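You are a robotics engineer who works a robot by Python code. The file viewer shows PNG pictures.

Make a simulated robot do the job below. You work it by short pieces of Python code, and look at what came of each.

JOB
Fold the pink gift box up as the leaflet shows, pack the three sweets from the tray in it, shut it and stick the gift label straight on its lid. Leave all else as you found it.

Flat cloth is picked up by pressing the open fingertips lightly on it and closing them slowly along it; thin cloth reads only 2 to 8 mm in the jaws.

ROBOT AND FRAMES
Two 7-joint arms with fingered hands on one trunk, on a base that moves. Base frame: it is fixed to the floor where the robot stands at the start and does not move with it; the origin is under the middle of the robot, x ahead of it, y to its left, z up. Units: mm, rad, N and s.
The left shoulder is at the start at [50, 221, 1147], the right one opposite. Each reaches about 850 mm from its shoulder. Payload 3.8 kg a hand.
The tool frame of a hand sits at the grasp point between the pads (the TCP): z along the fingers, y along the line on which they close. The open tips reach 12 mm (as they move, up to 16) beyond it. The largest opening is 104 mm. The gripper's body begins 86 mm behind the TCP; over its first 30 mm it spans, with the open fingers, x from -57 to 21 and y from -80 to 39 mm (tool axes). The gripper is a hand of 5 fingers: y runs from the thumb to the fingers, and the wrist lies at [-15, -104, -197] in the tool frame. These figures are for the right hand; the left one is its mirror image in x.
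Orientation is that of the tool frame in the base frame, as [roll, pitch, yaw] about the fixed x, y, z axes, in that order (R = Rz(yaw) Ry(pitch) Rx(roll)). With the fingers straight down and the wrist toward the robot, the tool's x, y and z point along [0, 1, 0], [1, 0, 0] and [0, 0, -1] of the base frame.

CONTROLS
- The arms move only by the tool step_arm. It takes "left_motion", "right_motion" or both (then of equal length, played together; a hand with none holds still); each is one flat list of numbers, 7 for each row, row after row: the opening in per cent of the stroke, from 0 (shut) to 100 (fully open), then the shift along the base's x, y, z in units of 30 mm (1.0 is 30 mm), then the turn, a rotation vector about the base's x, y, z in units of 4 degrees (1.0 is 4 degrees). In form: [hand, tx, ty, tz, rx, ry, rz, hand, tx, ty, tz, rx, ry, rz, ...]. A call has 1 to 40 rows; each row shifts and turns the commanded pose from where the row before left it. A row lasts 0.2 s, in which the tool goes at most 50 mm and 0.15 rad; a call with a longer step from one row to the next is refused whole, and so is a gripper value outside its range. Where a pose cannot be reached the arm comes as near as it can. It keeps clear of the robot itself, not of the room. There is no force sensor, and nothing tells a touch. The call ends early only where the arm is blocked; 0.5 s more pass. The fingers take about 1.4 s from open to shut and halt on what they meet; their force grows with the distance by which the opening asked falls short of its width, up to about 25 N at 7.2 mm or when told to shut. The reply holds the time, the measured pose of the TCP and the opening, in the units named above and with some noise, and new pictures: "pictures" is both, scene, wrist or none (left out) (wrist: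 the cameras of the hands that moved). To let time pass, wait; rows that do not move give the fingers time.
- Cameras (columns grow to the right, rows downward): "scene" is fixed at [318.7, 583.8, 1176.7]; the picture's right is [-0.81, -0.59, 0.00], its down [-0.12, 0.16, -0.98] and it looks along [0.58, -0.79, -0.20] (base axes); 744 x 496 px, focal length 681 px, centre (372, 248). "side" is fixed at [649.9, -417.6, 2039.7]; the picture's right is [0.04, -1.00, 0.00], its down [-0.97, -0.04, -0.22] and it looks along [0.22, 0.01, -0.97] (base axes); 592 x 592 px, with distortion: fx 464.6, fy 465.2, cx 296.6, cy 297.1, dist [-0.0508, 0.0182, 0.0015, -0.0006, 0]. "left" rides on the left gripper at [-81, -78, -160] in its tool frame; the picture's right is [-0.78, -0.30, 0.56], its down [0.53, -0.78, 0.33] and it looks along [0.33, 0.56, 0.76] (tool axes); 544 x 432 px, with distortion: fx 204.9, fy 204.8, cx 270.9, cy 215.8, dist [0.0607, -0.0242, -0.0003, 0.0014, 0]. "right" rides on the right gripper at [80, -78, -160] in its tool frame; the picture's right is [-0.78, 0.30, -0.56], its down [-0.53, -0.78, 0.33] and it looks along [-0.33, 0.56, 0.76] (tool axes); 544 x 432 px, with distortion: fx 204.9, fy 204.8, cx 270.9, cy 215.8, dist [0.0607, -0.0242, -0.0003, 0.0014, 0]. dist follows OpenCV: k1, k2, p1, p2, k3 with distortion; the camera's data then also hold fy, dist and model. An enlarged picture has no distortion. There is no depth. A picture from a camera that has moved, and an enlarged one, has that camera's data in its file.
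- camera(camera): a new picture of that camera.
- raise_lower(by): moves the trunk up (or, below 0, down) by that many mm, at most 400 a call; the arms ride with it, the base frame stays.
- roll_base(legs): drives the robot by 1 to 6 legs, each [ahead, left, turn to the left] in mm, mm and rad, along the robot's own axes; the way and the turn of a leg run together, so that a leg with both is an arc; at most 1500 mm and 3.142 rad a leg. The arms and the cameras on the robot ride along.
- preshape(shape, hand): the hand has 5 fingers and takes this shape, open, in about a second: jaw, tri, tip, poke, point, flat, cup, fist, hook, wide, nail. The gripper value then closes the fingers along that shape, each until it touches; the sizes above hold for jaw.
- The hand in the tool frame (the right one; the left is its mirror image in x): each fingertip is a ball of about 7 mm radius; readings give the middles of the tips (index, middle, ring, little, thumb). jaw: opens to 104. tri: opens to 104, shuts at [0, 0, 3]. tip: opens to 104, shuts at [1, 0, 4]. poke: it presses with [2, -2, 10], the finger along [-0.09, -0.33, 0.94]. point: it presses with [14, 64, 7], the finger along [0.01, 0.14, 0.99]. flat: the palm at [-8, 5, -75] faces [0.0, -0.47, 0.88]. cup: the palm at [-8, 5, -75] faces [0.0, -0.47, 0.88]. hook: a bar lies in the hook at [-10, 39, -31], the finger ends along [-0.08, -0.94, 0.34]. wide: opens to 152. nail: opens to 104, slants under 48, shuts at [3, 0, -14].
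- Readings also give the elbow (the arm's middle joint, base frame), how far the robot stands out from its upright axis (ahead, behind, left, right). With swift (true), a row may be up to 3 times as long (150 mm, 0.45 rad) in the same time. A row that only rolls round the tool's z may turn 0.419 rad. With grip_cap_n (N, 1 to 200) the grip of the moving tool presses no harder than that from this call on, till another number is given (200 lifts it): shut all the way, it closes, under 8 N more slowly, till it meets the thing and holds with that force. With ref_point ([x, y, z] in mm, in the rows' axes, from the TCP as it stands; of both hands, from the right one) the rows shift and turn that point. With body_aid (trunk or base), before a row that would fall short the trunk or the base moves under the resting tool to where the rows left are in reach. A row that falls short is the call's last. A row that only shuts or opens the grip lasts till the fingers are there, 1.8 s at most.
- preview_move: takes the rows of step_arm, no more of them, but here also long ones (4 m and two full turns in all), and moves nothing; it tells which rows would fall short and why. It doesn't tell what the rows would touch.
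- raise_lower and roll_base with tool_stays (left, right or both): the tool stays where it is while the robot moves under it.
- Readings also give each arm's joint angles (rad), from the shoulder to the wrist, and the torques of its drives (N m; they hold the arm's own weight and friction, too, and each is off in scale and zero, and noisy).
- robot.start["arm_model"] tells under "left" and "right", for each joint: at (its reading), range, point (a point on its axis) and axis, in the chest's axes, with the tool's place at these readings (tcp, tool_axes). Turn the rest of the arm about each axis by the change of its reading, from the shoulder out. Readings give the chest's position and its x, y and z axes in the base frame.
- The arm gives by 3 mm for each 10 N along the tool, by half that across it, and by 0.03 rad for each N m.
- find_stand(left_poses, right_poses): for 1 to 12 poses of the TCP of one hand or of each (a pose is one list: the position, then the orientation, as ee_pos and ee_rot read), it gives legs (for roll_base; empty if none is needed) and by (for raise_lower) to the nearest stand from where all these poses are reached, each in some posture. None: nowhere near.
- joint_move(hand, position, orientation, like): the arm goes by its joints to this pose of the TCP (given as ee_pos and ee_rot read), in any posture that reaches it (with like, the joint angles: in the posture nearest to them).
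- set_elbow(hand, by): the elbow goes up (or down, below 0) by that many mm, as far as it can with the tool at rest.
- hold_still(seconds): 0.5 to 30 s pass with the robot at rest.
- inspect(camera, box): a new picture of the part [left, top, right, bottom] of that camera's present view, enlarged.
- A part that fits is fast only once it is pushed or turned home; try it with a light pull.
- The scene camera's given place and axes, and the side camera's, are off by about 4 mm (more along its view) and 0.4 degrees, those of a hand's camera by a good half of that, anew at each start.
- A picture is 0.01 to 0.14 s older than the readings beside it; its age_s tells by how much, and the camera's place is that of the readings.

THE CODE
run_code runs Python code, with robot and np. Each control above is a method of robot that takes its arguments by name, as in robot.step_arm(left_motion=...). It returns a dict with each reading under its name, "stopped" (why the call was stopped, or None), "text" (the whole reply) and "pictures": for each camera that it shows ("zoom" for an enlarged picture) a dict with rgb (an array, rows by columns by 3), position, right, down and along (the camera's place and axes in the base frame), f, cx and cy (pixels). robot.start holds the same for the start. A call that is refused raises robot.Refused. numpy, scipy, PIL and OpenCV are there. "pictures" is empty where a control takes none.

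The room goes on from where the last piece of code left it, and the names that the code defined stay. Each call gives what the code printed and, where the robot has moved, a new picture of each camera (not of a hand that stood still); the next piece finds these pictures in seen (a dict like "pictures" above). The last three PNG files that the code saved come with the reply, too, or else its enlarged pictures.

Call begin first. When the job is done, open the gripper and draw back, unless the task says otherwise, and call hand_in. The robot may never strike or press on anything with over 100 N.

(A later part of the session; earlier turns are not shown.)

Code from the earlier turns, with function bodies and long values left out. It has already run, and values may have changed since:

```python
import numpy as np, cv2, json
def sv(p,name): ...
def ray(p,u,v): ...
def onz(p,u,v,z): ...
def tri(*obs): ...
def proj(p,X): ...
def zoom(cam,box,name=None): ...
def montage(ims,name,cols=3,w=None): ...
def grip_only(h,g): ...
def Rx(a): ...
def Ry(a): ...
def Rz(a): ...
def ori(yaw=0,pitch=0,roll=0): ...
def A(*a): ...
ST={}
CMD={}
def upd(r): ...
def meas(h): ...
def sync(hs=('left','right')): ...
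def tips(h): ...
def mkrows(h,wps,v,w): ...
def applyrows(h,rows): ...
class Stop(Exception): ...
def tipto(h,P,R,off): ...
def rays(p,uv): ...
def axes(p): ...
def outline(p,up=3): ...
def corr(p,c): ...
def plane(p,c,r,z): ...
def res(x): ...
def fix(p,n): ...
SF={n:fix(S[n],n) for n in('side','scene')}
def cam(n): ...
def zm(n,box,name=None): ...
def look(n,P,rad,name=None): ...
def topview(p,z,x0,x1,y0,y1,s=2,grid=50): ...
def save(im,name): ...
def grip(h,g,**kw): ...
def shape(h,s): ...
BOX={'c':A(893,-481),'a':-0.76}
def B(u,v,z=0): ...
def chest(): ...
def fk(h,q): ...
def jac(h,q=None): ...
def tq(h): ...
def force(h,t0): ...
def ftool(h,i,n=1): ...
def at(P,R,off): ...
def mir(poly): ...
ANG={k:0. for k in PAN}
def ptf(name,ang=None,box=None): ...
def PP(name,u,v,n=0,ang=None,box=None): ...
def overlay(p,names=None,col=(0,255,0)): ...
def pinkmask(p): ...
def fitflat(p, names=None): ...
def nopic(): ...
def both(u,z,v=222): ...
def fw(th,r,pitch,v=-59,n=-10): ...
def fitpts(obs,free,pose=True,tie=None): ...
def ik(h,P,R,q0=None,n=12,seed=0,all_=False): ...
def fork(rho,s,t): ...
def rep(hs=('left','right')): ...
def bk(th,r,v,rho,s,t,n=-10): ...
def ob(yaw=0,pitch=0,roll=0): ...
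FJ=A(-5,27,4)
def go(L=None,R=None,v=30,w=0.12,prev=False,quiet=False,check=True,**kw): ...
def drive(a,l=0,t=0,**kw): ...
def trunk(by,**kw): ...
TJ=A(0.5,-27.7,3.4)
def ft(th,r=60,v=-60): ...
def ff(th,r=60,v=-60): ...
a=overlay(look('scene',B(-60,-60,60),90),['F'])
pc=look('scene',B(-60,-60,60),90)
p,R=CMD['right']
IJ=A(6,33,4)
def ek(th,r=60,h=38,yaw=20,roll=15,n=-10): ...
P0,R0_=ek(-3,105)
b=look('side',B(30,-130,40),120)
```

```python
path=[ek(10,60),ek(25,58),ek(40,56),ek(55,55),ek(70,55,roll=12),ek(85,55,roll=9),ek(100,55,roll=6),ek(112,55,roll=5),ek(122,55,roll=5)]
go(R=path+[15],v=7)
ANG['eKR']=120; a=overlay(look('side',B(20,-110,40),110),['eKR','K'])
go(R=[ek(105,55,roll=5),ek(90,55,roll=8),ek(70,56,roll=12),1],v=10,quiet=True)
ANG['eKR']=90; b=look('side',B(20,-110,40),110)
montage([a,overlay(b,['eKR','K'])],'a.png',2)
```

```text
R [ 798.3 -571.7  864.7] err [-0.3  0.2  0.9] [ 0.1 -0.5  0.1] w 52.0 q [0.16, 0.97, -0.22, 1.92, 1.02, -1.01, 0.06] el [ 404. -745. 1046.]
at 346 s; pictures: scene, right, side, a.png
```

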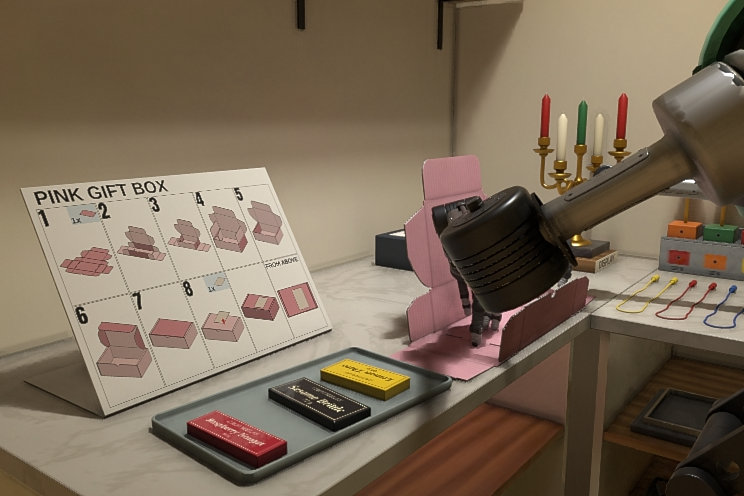

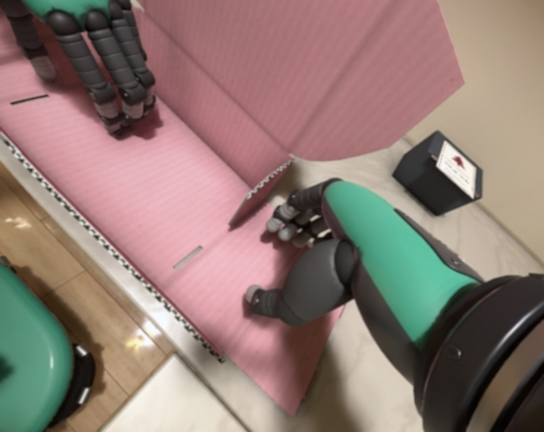

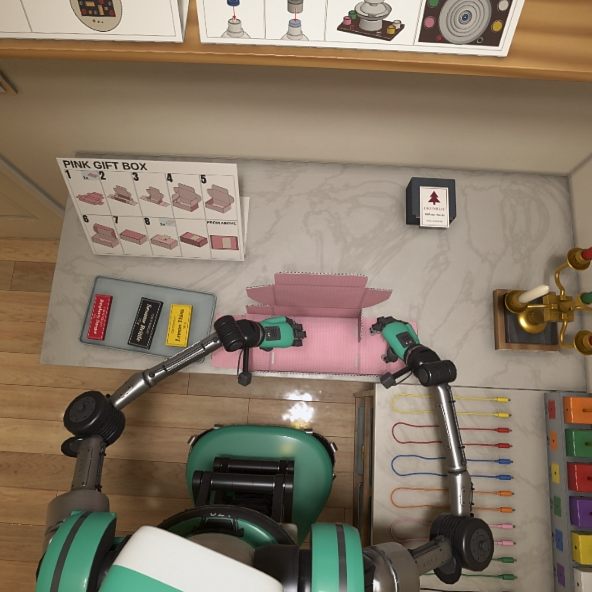

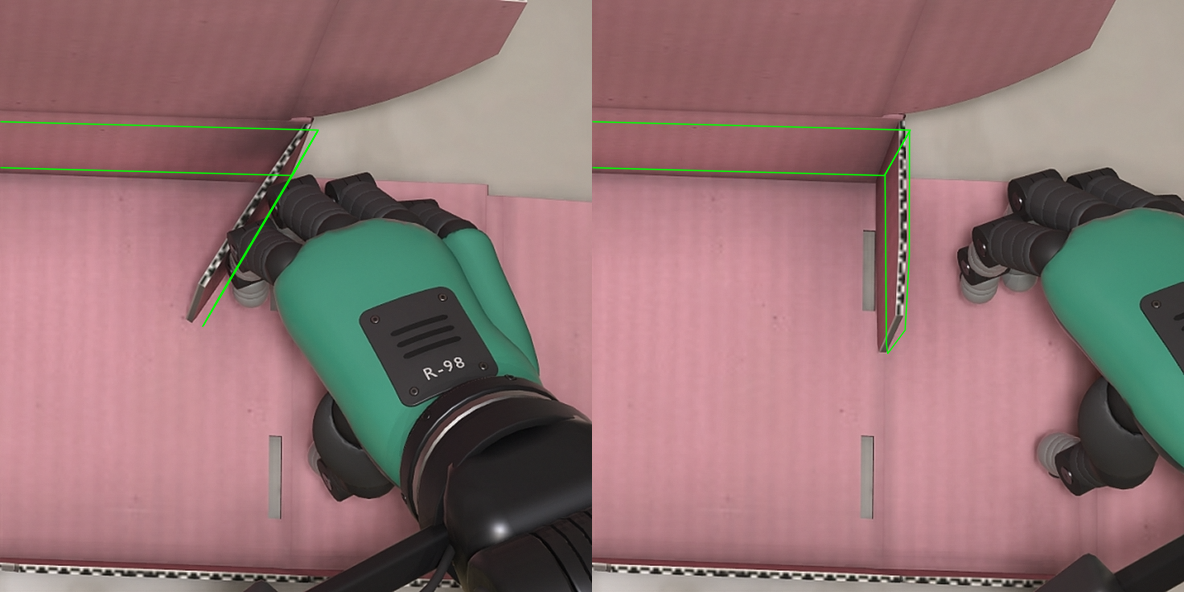

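```python
ANG['K']=84
def TO(g): return A(0.3,-(7+g*0.52),2.7)
def ef(th,g,yaw,r=58,h=38,n=-10,s='R'):
    sg=1 if s=='L' else -1
    R=ob(-sg*yaw); return (at(PP('eF'+s,-74.5-h,sg*(113+r),n,{'eF'+s:th}),R,TO(g)),R,g)
p,R=CMD['right']
P0,R0_,_=ef(-10,100,68)
go(R=[(p+A(-10,-20,75),R),(P0+A(0,0,75),R0_,100),(P0,R0_)],v=20,quiet=True)
a=overlay(look('side',B(-20,-110,40),130),['eFR','F'])
path=[ef(5,100,68),ef(20,100,69),ef(35,92,72),ef(50,78,76,56),ef(65,65,80,55),ef(80,55,83,55),ef(95,55,85,55),ef(110,55,85,55),ef(122,55,85,55)]
go(R=path+[15],v=7)
ANG['eFR']=120; a2=overlay(look('side',B(-20,-110,40),130),['eFR','F'])
go(R=[ef(105,55,85,55),ef(90,55,85,55),ef(70,55,85,55),1],v=10,quiet=True)
p,R=CMD['right']; go(R=[(p+A(0,0,70),R),(p+A(0,-110,90),R)],v=20,quiet=True)
ANG['eFR']=90; b=look('side',B(-20,-110,40),130)
montage([a,a2,overlay(b,['eFR','F','eKR','K'])],'a.png',3)
```

```text
R [ 781.  -523.   865.2] err [ 1.1 -3.5  0.1] [-0.2 -0.3 -0.4] w 50.8 q [0.5, 0.81, -0.41, 1.64, 1.47, -1.45, -1.15] el [ 470. -712. 1028.]
at 361 s; pictures: scene, right, side, a.png
```

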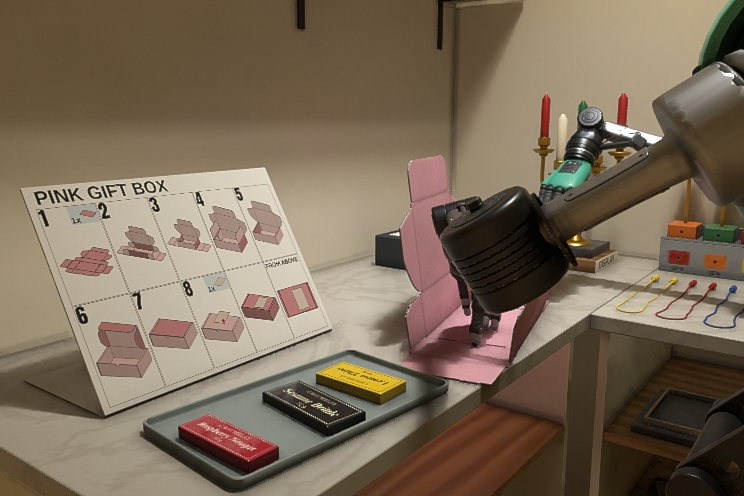

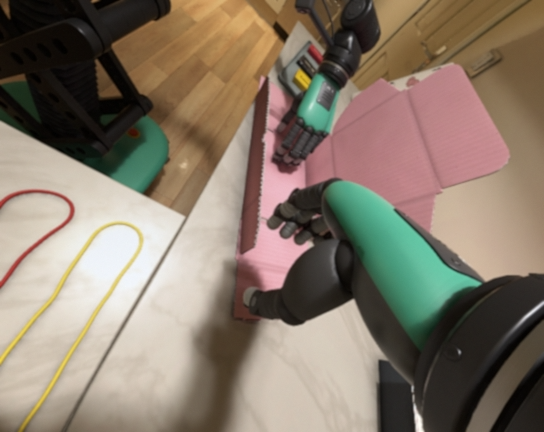

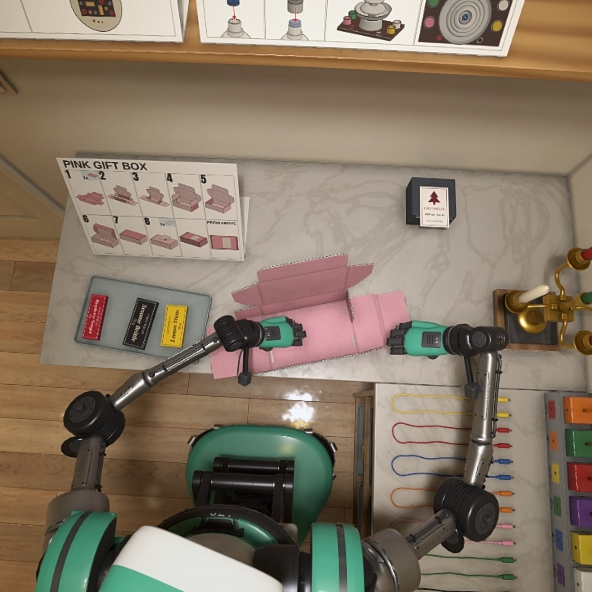

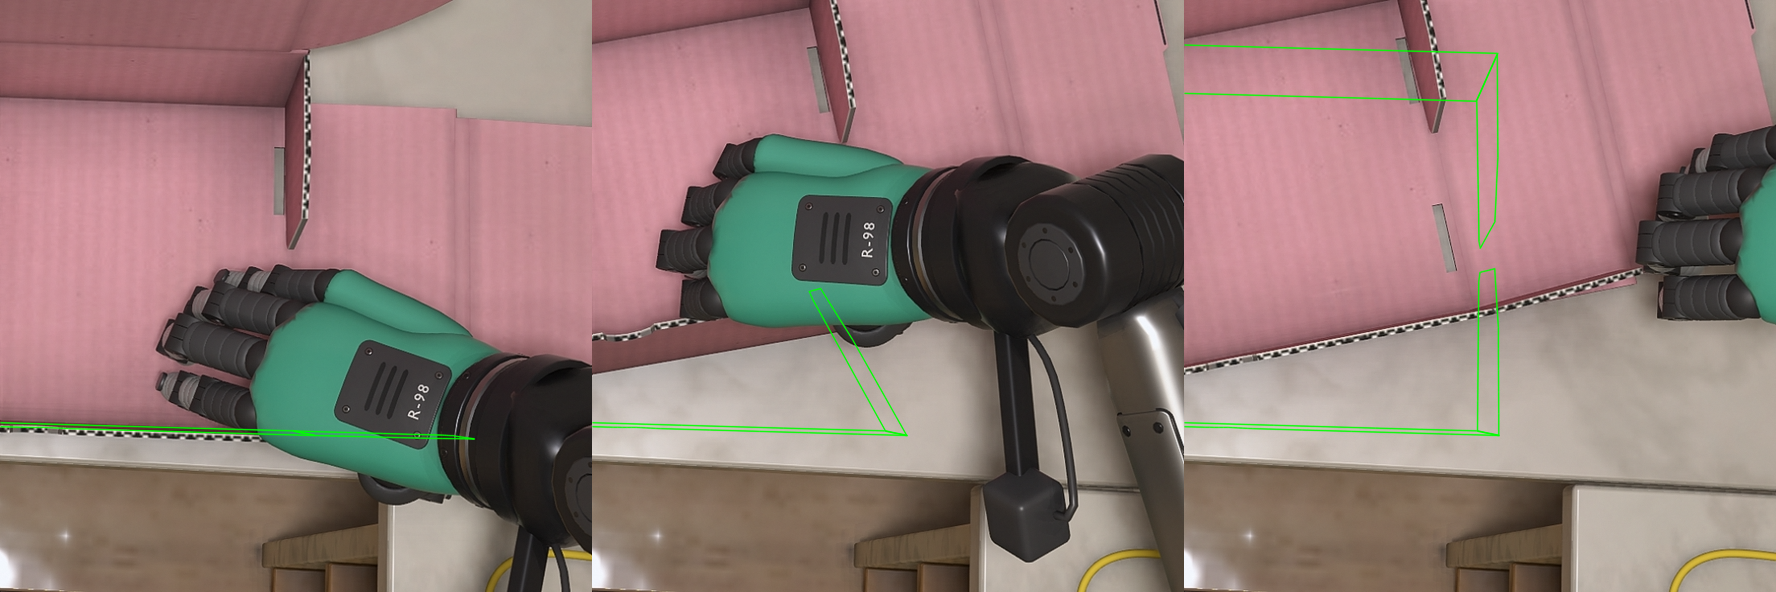

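```python
p,R=CMD['left']
go(L=[(p+A(0,0,110),R),(p+A(-60,130,150),R)],v=20,quiet=True)
b=look('side',(820,-470,850),300); 
t1=look('side',(860,-10,820),230)
montage([b,t1],'a.png',2)
print(onz(SF['side'],216,296,830),onz(SF['side'],211,295,830))
```

```text
[ 918.9 -190.3  830. ] [ 921.1 -176.7  830. ]
at 364 s; pictures: scene, left, side, a.png
```

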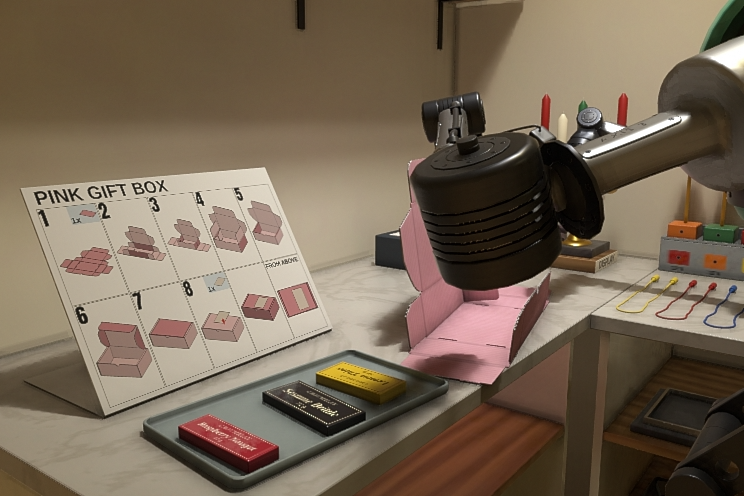

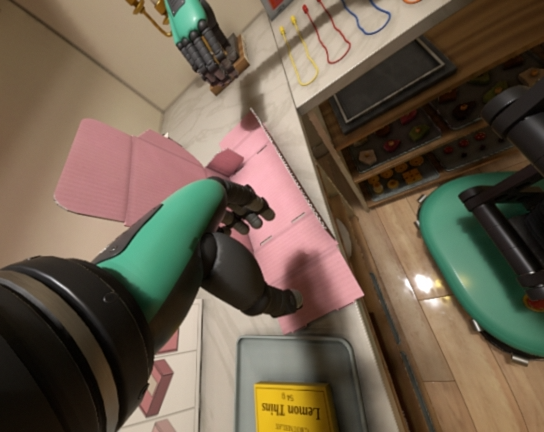

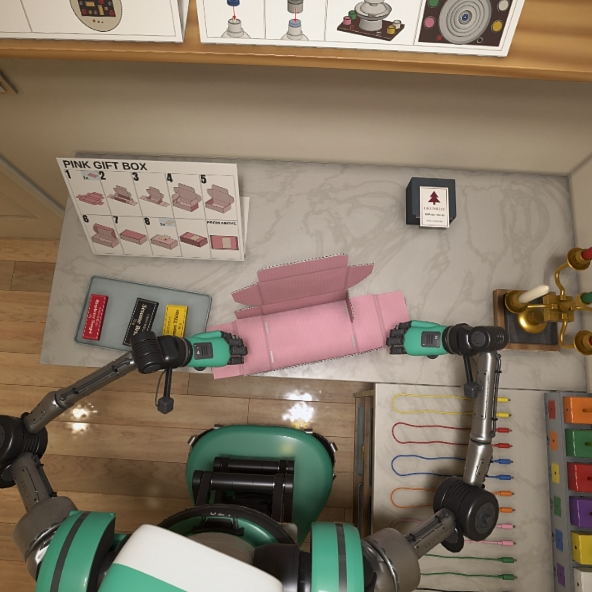

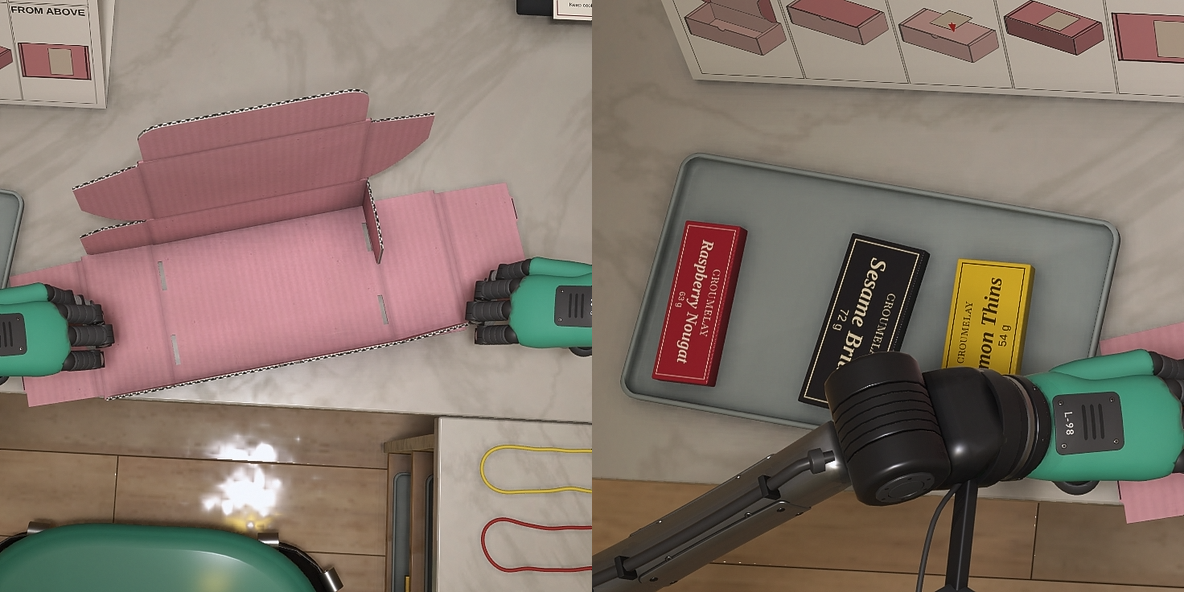

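```python
ANG['eFR']=0; BOX['a']=13
fitpts([(b,'base',(39.5,109.5),(162,276)),(b,'base',(-39.5,109.5),(175,350)),(b,'base',(-39.5,-109.5),(383,310)),(b,'base',(39.5,-109.5),(366,237)),(b,'iR',(68.5,-266),(508,183)),(b,'iL',(-68.5,266),(29,407)),
(b,'K',(147.5,113),(146,221)),(b,'K',(147.5,-113),(367,180)),(b,'F',(-147,10),(284,362)),(b,'lid',(292.5,104.5),(136,163)),(b,'lid',(292.5,-104.5),(371,120))],['K','F','lid'])
Rr=ob(0,0)
Pg=PP('F',-74.5-52,-35)
p,R=CMD['right']
go(R=[(p+A(-30,0,30),R,40),(Pg+A(0,0,80),Rr)],quiet=True)
go(R=[(Pg+A(0,0,2),Rr),1],v=12)
print(grip('right',0,grip_cap_n=15)); go(R=[2],quiet=True)
newbox={'c':A(835,-492),'a':0.}
Pn=PP('F',-74.5-52,-35,box=newbox)+A(0,0,2); Rn=ori(0,0)
p,R=CMD['right']
go(R=[(p+A(0,-10,5),R),(Pn+A(0,0,5),Rn),(Pn,Rn),1],v=5,w=0.03)
grip('right',40)
p,R=CMD['right']; go(R=[(p+A(0,0,70),R),(p+A(-20,-230,120),ori(40))],v=20,quiet=True)
BOX.update(newbox)
b=look('side',B(0,0,30),300); save(overlay(b),'a.png')
```

```text
box [ 827.5 -445.2] 13.1 {'K': 82.4, 'F': 86.9, 'lid': -0.8} res [0.6 0.9 0.2 1.  3.3 1.2 0.4 1.4 4.1 2.3 0.5]
R [ 760.9 -495.3  874. ] err [0.7 1.6 0.1] [-0.4 -0.2  0.2] w 41.5 q [0.2, 0.94, -0.42, 2.2, 0.58, -1.18, 0.55] el [ 406. -735. 1036.]
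0.1
R [ 757.9 -524.9  874.3] err [0.2 2.1 0.4] [-0.1 -0.2  0.3] w 0.1 q [0.12, 0.95, -0.35, 2.23, 0.47, -1.25, 0.75] el [ 393. -742. 1034.]
at 381 s; pictures: scene, right, side, a.png
```

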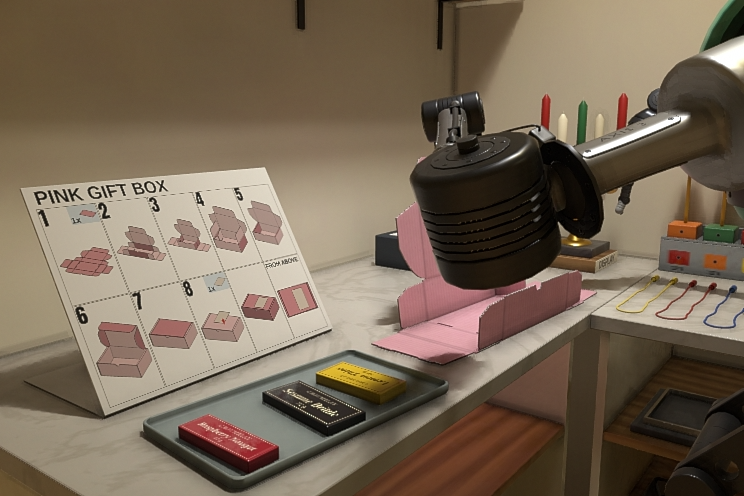

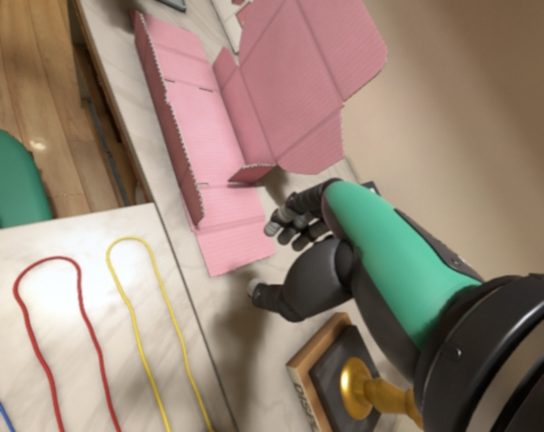

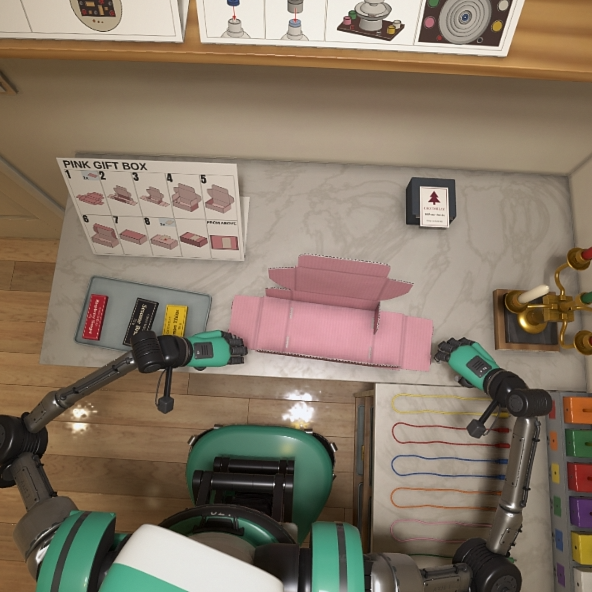

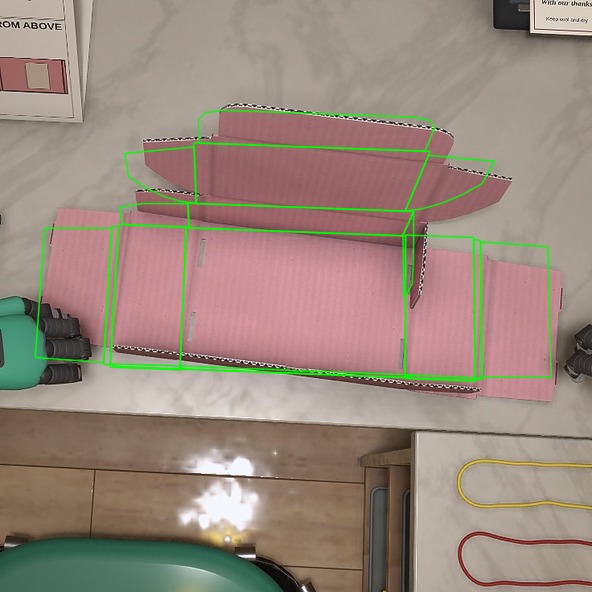

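```python
BOX['a']=-4
fitpts([(b,'base',(39.5,109.5),(202,253)),(b,'base',(-39.5,109.5),(193,327)),(b,'base',(-39.5,-109.5),(401,353)),(b,'iR',(68.5,-266),(560,270)),(b,'iR',(-68.5,-266),(554,402)),(b,'iL',(68.5,266),(57,208)),
(b,'F',(-147,10),(286,368)),(b,'K',(147.5,-113),(426,225)),(b,'lid',(292.5,104.5),(213,135)),(b,'lid',(292.5,-104.5),(448,163))],['K','F','lid'])
def hold(h,u,v,yaw,g=70,pitch=0,via=None,z=7):
    k='L' if h=='left' else 'R'; R=ob(yaw,pitch)
    go(**{k:(via or [])+[(B(u,v,125),R,g),(B(u,v,25),R)]},v=22,quiet=True); t0=tq(h)
    go(**{k:[(B(u,v,z),R),1]},v=4,quiet=True); print('hold',h,force(h,t0),meas(h)[0]-CMD[h][0])
hold('left',-5,85,-80)
def wr(phi,s='R',F=82,h=24,g=52,r=50,ui=0):
    sg=1 if s=='L' else -1
    T=PP('eF'+s,-74.5-h,sg*(113+r),-10,{'eF'+s:phi,'F':F}); I=PP('F',-74.5-h,sg*98,10+ui,{'F':F})
    d=Rz(-BOX['a'])@(I-T); yaw=np.degrees(np.arctan2(d[1],d[0]))+5*sg
    R=ob(yaw); 
    return (at(T,R,TO(g)),R,g),yaw
w0,y0=wr(-12,F=87,ui=3); print(y0,[round(wr(a)[1]) for a in (0,20,45)])
go(R=[(w0[0]+A(0,0,100),w0[1],52)],quiet=True)
go(R=[w0],v=12)
a=overlay(look('side',B(-20,-110,40),130),['eFR','F']); c=cam('right')
go(R=[wr(0,F=84)[0],wr(15,F=81)[0],wr(30,F=80)[0],1],v=5,w=0.06)
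ANG['eFR']=30; ANG['F']=80
montage([a,c,overlay(look('side',B(-20,-110,40),130),['eFR','F']),overlay(cam('right'),['eFR','F'])],'a.png',2)
```

```text
box [ 834.  -498.7] -5.0 {'K': 84.2, 'F': 88.4, 'lid': -3.7} res [0.6 1.3 1.  0.3 2.8 2.3 0.7 1.3 0.2 0.2]
hold left [-0.2  2.2 15.8] [ 0.3 -2.2  8.5]
56.81470759911084 [68, 83, 102]
R [ 747.2 -621.9  845.7] err [1.3 1.1 0.1] [-0.2 -0.5 -0. ] w 53.1 q [-0.05, 1.09, -0.04, 1.83, 1.5, -1.03, -0.8] el [ 368. -767. 1071.]
R [ 759.6 -617.9  848.8] err [-1.   2.2 -0.4] [ 0.2 -0.6 -0.3] w 53.6 q [0.38, 0.96, -0.29, 1.53, 1.62, -1.47, -1.39] el [ 438. -741. 1053.]
at 394 s; pictures: scene, right, left, side, a.png
```

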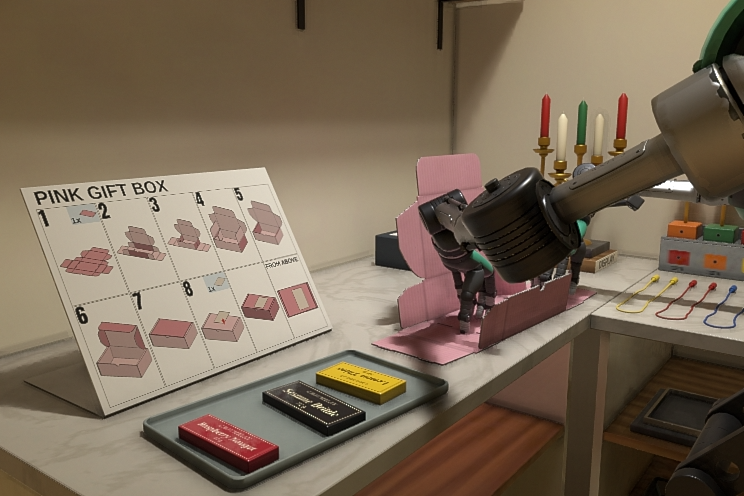

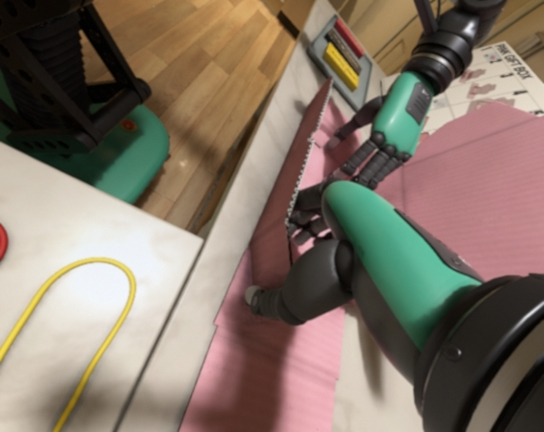

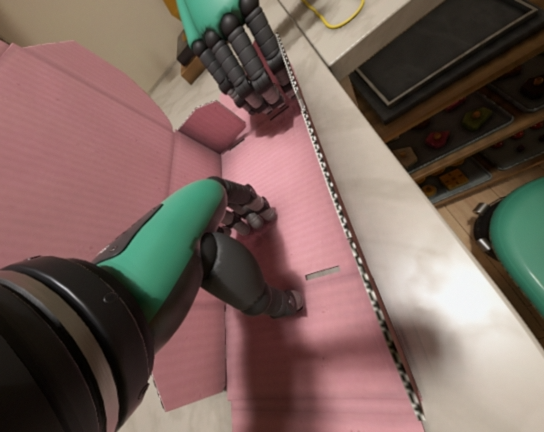

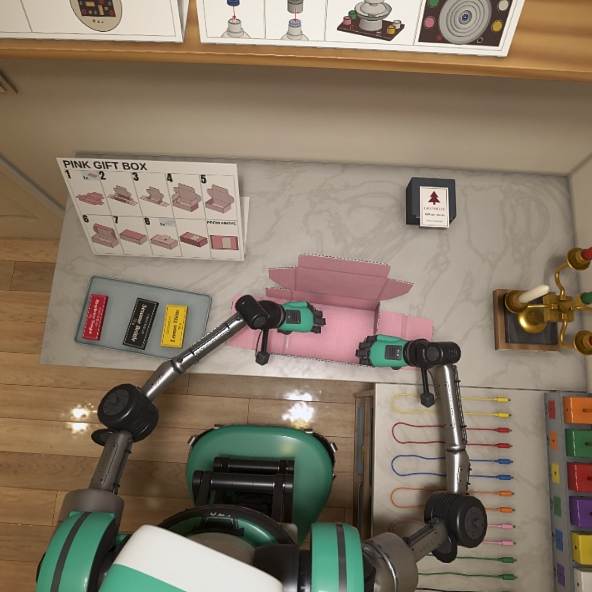

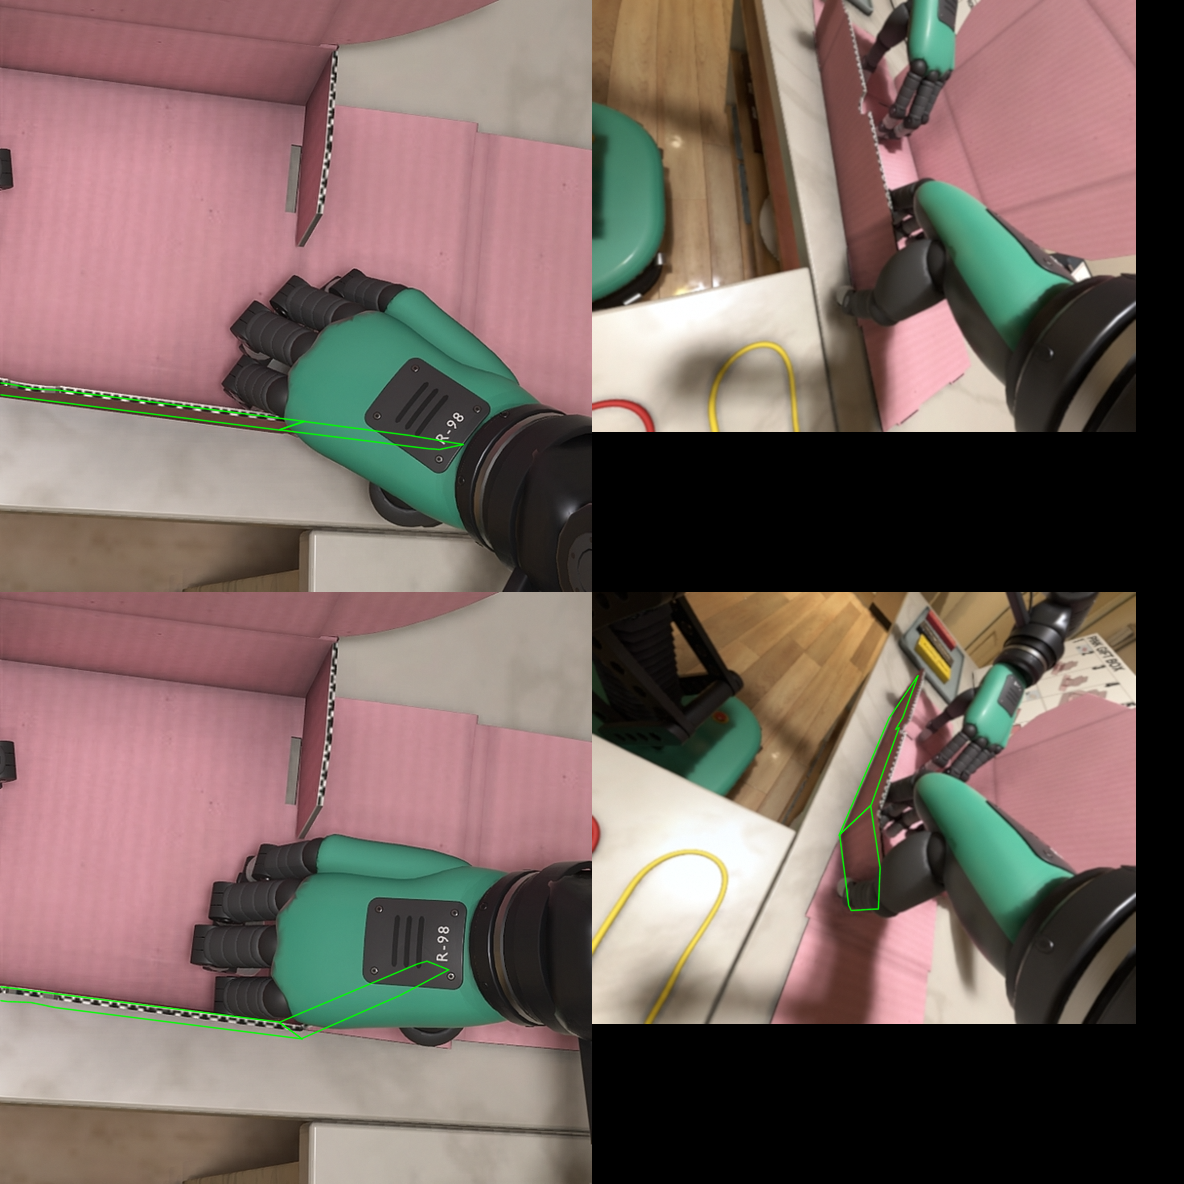

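```python
ANG['F']=86
path=[wr(45,F=82)[0]]+[ef(t,52,y,r,24) for t,y,r in [(58,100,52),(72,97,54),(86,94,55),(100,92,55),(112,90,55),(122,90,55)]]
go(R=path+[15],v=6,w=0.06)
ANG['eFR']=120; a2=overlay(look('side',B(-20,-110,40),130),['eFR','F'])
go(R=[ef(105,52,90,55,24),ef(90,52,90,55,24),ef(76,52,92,55,24),1],v=10,quiet=True)
p,R=CMD['right']; go(R=[(p+A(0,0,85),R),(p+A(-30,-110,100),ob(60))],v=20,quiet=True)
ANG['eFR']=90; b=look('side',B(-20,-110,40),130)
montage([a2,overlay(b,['eFR','F','eKR','K'])],'a.png',2)
```

```text
R [ 804.8 -554.4  851.1] err [-0.2  0.3  0.8] [ 0.4 -0.5  0.4] w 53.5 q [0.57, 0.78, -0.42, 1.45, 1.49, -1.48, -1.28] el [ 488. -704. 1030.]
at 405 s; pictures: scene, right, side, a.png
```

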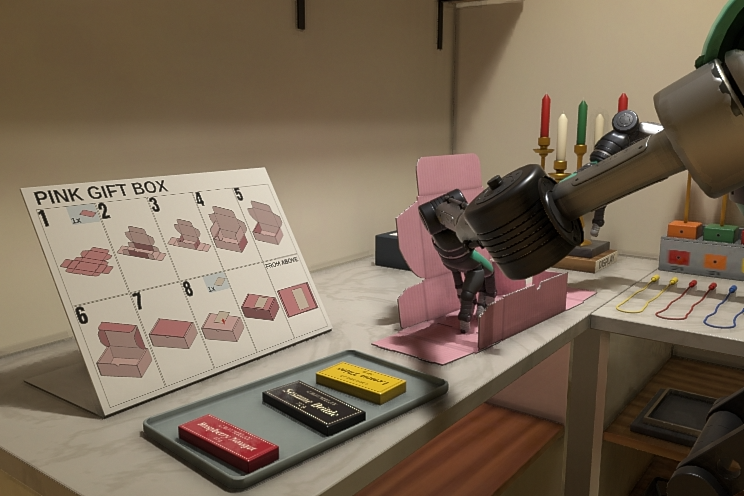

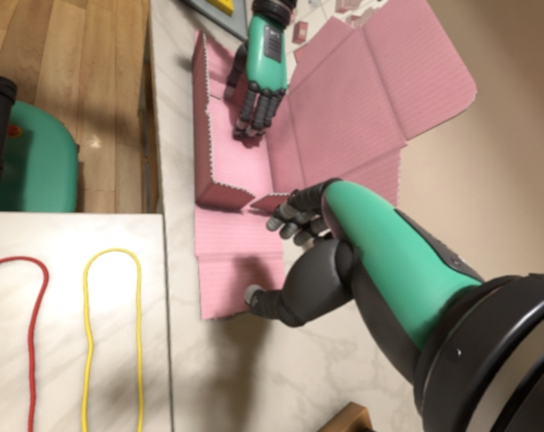

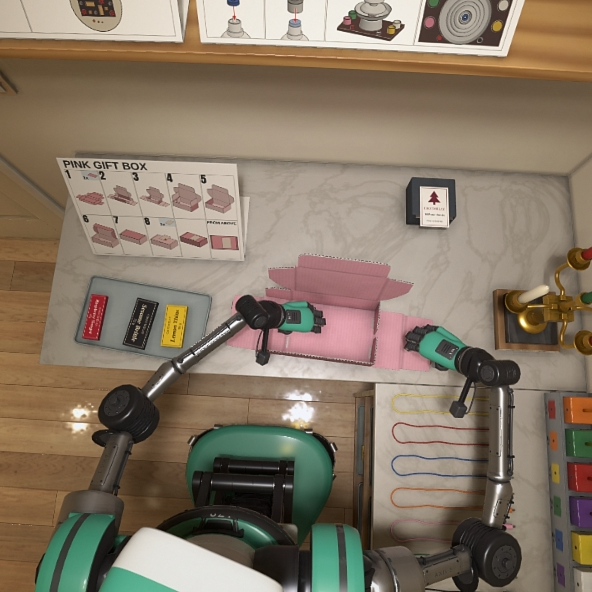

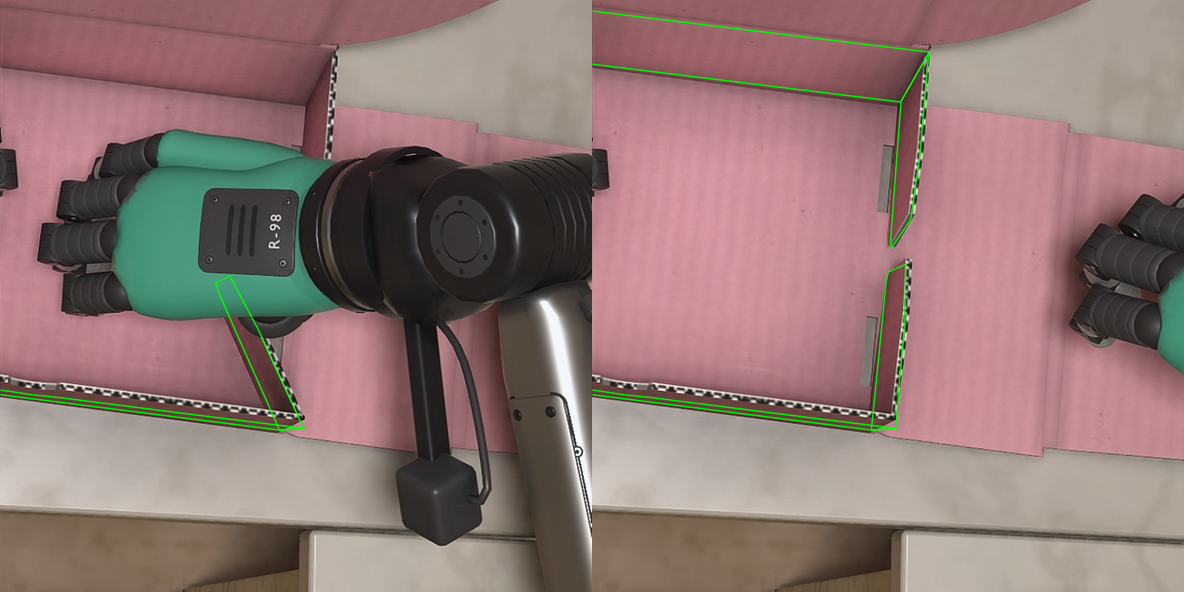

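```python
ANG['F']=89; ANG['K']=83
p,R=CMD['left']
def ekl(th,r=60,h=25,yaw=20,roll=12,n=-10):
    R=ob(-yaw,0,-roll); return (at(PP('eKL',74.5+h,113+r,n,{'eKL':th}),R,IJ*[-1,1,1]),R)
P0,R0_=ekl(-8,100)
go(L=[(p+A(0,0,110),R),(P0+A(-50,0,110),R0_,50)],v=22,quiet=True)
hold('right',-5,-35,80,65,via=[(B(-20,-100,140),ob(80),65)])
go(L=[(P0,R0_),ekl(-8,62),1],v=12)
a=overlay(look('side',B(20,110,40),130),['eKL','K'])
go(L=[ekl(5,60),ekl(18,59),ekl(30,58),1],v=5)
ANG['eKL']=30
montage([a,overlay(look('side',B(20,110,40),130),['eKL','K'])],'a.png',2)
```

```text
hold right [ 0.5 -0.4 15.2] [1.4 2.3 9.5]
L [ 916.9 -314.6  845.5] err [-0.7  0.1  0.3] [ 0.1 -0.5 -0. ] w 51.5 q [1.05, 0.32, -1.17, 1.24, 0.89, -0.87, 0.48] el [ 604.    1. 1059.]
L [ 878.3 -316.2  850.9] err [-0.4 -0.1  0.9] [ 0.1 -0.4  0.1] w 52.4 q [1.02, 0.41, -1.2, 1.45, 0.81, -0.92, 0.63] el [ 588.   24. 1052.]
at 421 s; pictures: scene, right, left, side, a.png
```

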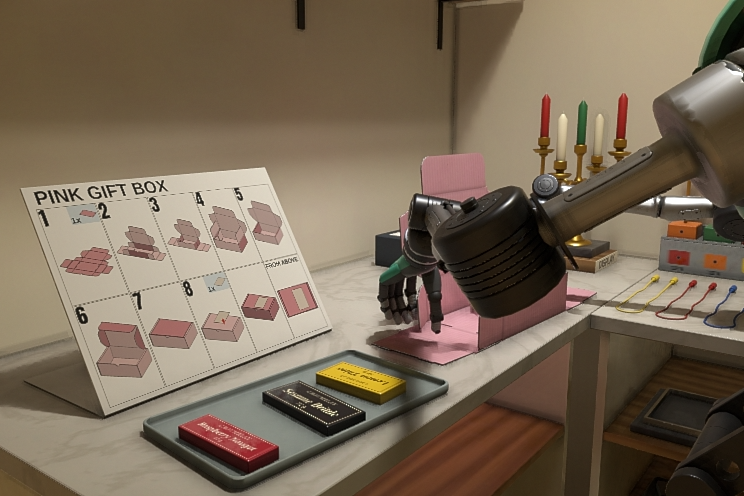

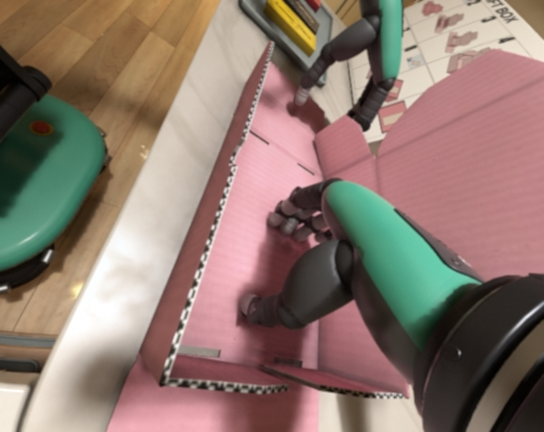

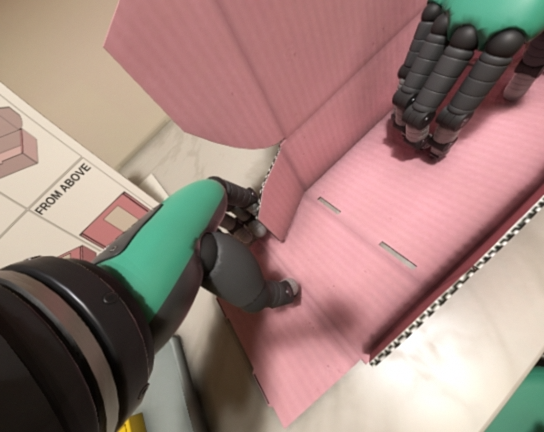

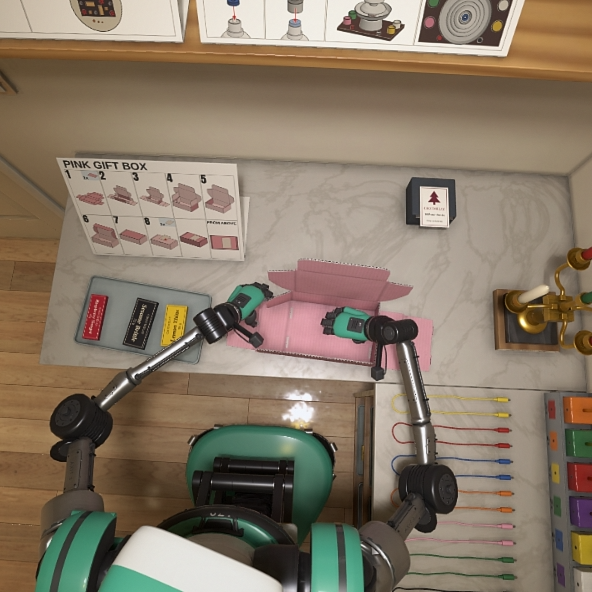

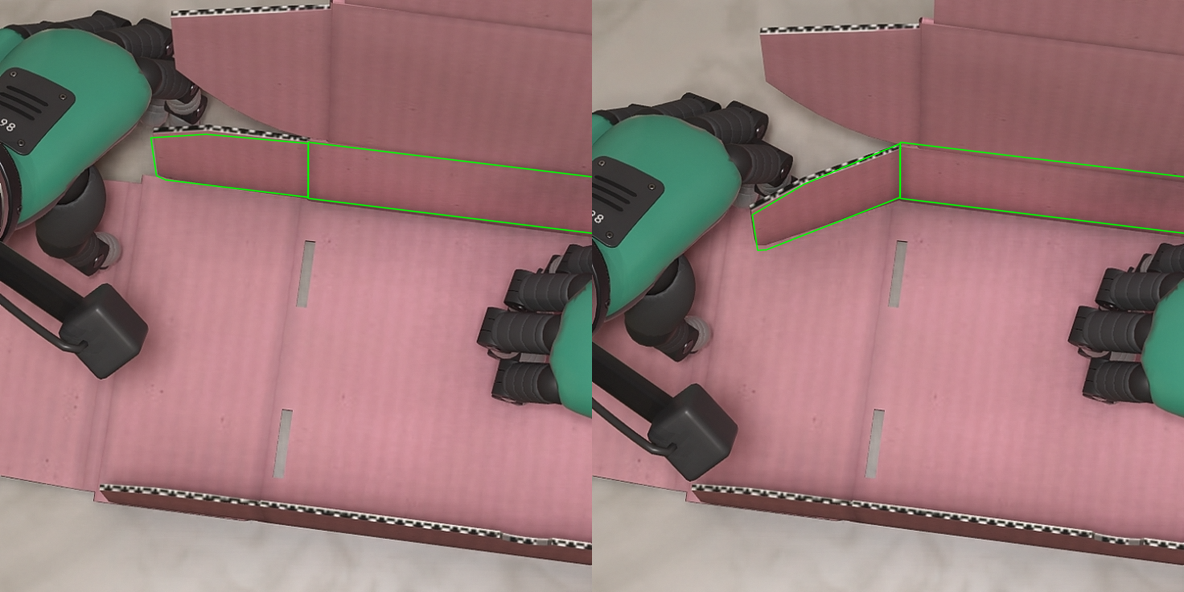

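```python
path=[ekl(42,56),ekl(55,55),ekl(70,55,roll=10),ekl(85,55,roll=8),ekl(100,55,roll=6),ekl(112,55,roll=5),ekl(122,55,roll=5)]
go(L=path+[15],v=7)
go(L=[ekl(105,55,roll=5),ekl(90,55,roll=8),ekl(70,56,roll=10),1],v=10,quiet=True)
p,R=CMD['left']
w0,y0=wr(-12,'L',F=89,ui=3); print(y0)
go(L=[(p+A(0,10,90),R),(w0[0]+A(0,0,95),w0[1],52)],v=22,quiet=True)
ANG['eKL']=90; a=overlay(look('side',B(0,100,40),130),['eKL','K'])
go(L=[w0],v=12)
go(L=[wr(0,'L',F=84)[0],wr(15,'L',F=81)[0],wr(30,'L',F=80)[0],1],v=5,w=0.06)
ANG['eFL']=30; ANG['F']=86
montage([a,overlay(look('side',B(0,100,40),130),['eFL','F','eKL']),overlay(cam('left'),['eFL','F'])],'a.png',3)
```

```text
L [ 840.4 -390.3  855.5] err [-0.3 -1.   0.9] [0.  0.1 0. ] w 52.0 q [1.02, 0.23, -1.27, 1.48, 0.57, -1.1, 0.82] el [ 601.  -28. 1047.]
-56.78561850345704
L [ 768.5 -362.8  846.3] err [-0.5 -1.4 -0. ] [ 0.  -0.2 -0. ] w 53.3 q [1.02, 0.44, -1.33, 1.7, 0.92, -0.95, 0.14] el [ 586.   34. 1052.]
L [ 782.9 -366.8  851.2] err [ 0.8 -0.4  2. ] [-0.2 -0.4  0.1] w 54.3 q [1.1, 0.32, -1.3, 1.38, 1.49, -1.05, -0.79] el [ 610.   -3. 1071.]
at 437 s; pictures: scene, right, left, side, a.png
```

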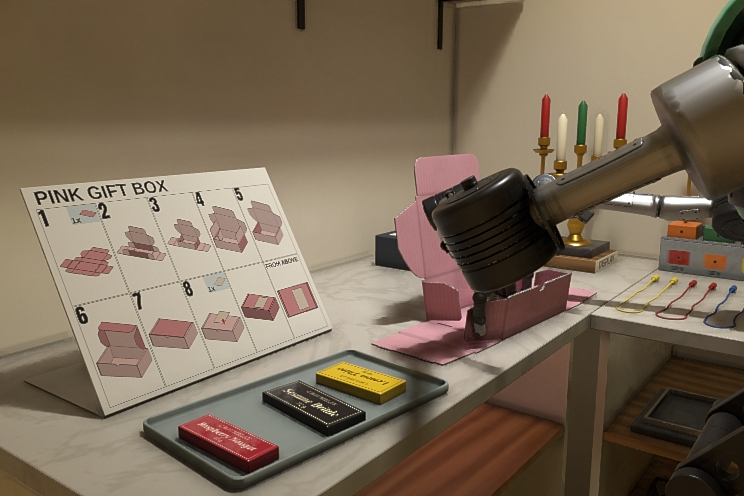

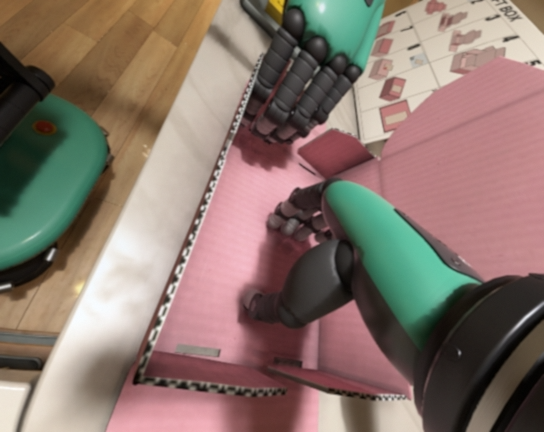

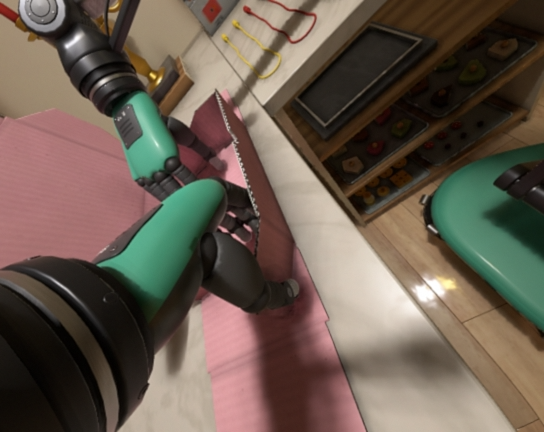

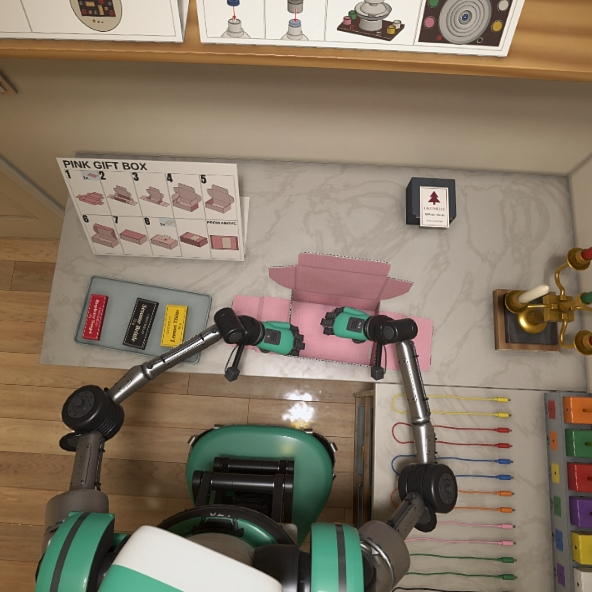

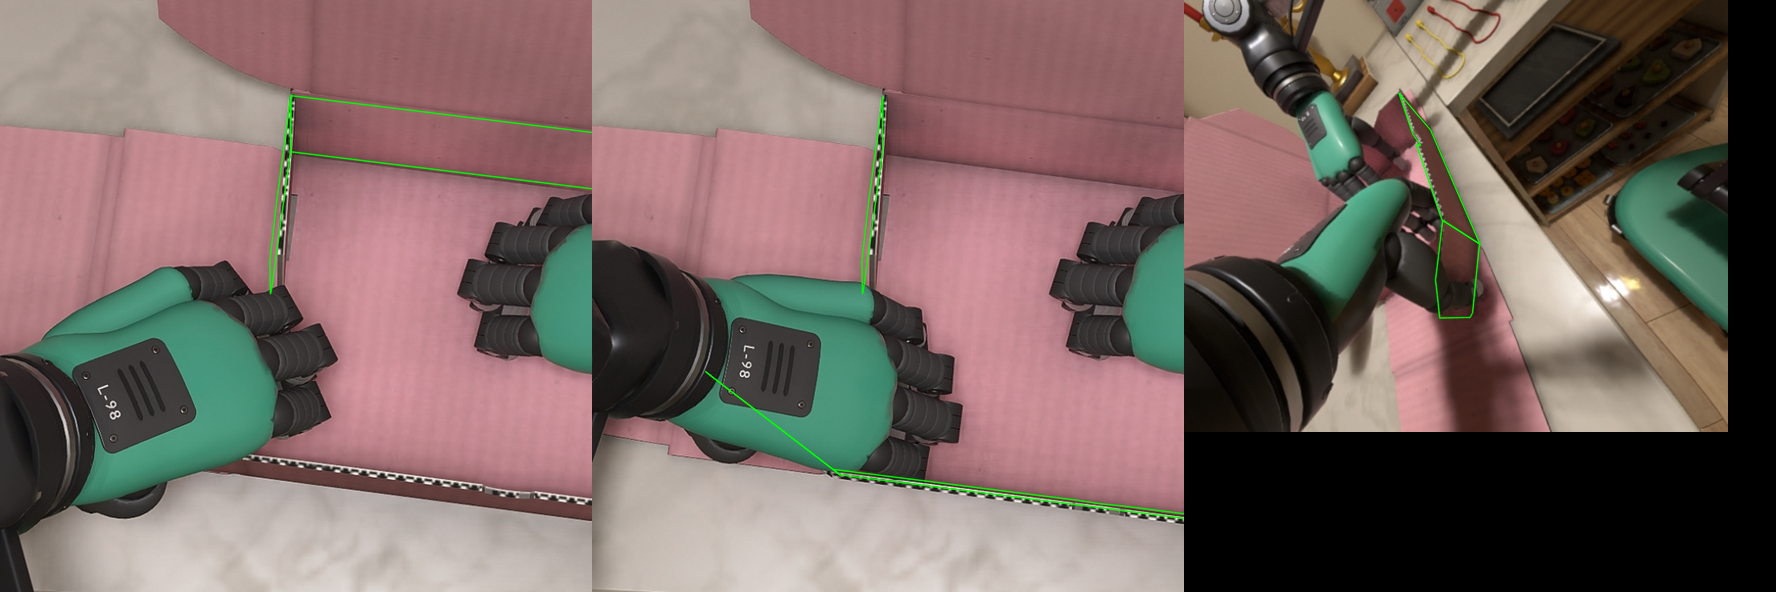

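```python
go(L=[wr(15,'L',F=86)[0],wr(5,'L',F=88,ui=2)[0]],v=6,w=0.06,quiet=True)
R=ob(80,-6)
go(R=[(B(-5,-35,25),R,35),3,(B(-5,-55,25),R)],v=8,quiet=True)
go(R=[(B(-5,-55,6),R),1],v=4); print(tips('right')[:,2])
path=[wr(15,'L',F=82)[0],wr(30,'L',F=82)[0],wr(45,'L',F=82)[0]]+[ef(t,g,y,r,24,s='L') for t,g,y,r in [(58,52,100,52),(72,45,97,54),(86,38,94,55),(100,35,92,55),(112,35,90,55),(121,35,90,55)]]
go(L=path+[15],v=6,w=0.06)
ANG['eFL']=120; a2=overlay(look('side',B(0,60,40),160),['eFL','F'])
go(L=[ef(t,g,90,55,24,s='L') for t,g in [(105,35),(90,40),(76,45)]]+[1],v=10,quiet=True)
p,R=CMD['left']; pr,Rr=CMD['right']
go(L=[(p+A(0,0,85),R),(p+A(-30,130,110),ob(-60))],R=[(pr+A(0,0,110),Rr),(pr+A(-50,-130,130),ob(60))],v=20,quiet=True)
ANG['eFL']=90; b=look('side',B(0,0,40),170)
montage([a2,overlay(b)],'a.png',2)
```

```text
R [ 824.3 -548.1  836.4] err [ 0.   5.  11.9] [ 1.1 -0.9  0.1] w 35.7 q [0.61, 0.76, -0.5, 1.44, 1.36, -1.37, -1.09] el [ 493. -700. 1036.]
[831.5 831.5 834.7 846.3 836.5]
L [ 816.5 -429.1  850.7] err [ 0.8 -0.3  0.4] [-0.2 -0.2 -0.2] w 35.0 q [1.18, 0.04, -1.31, 1.0, 1.53, -1.05, -0.89] el [ 623.  -84. 1082.]
at 457 s; pictures: scene, right, left, side, a.png
```

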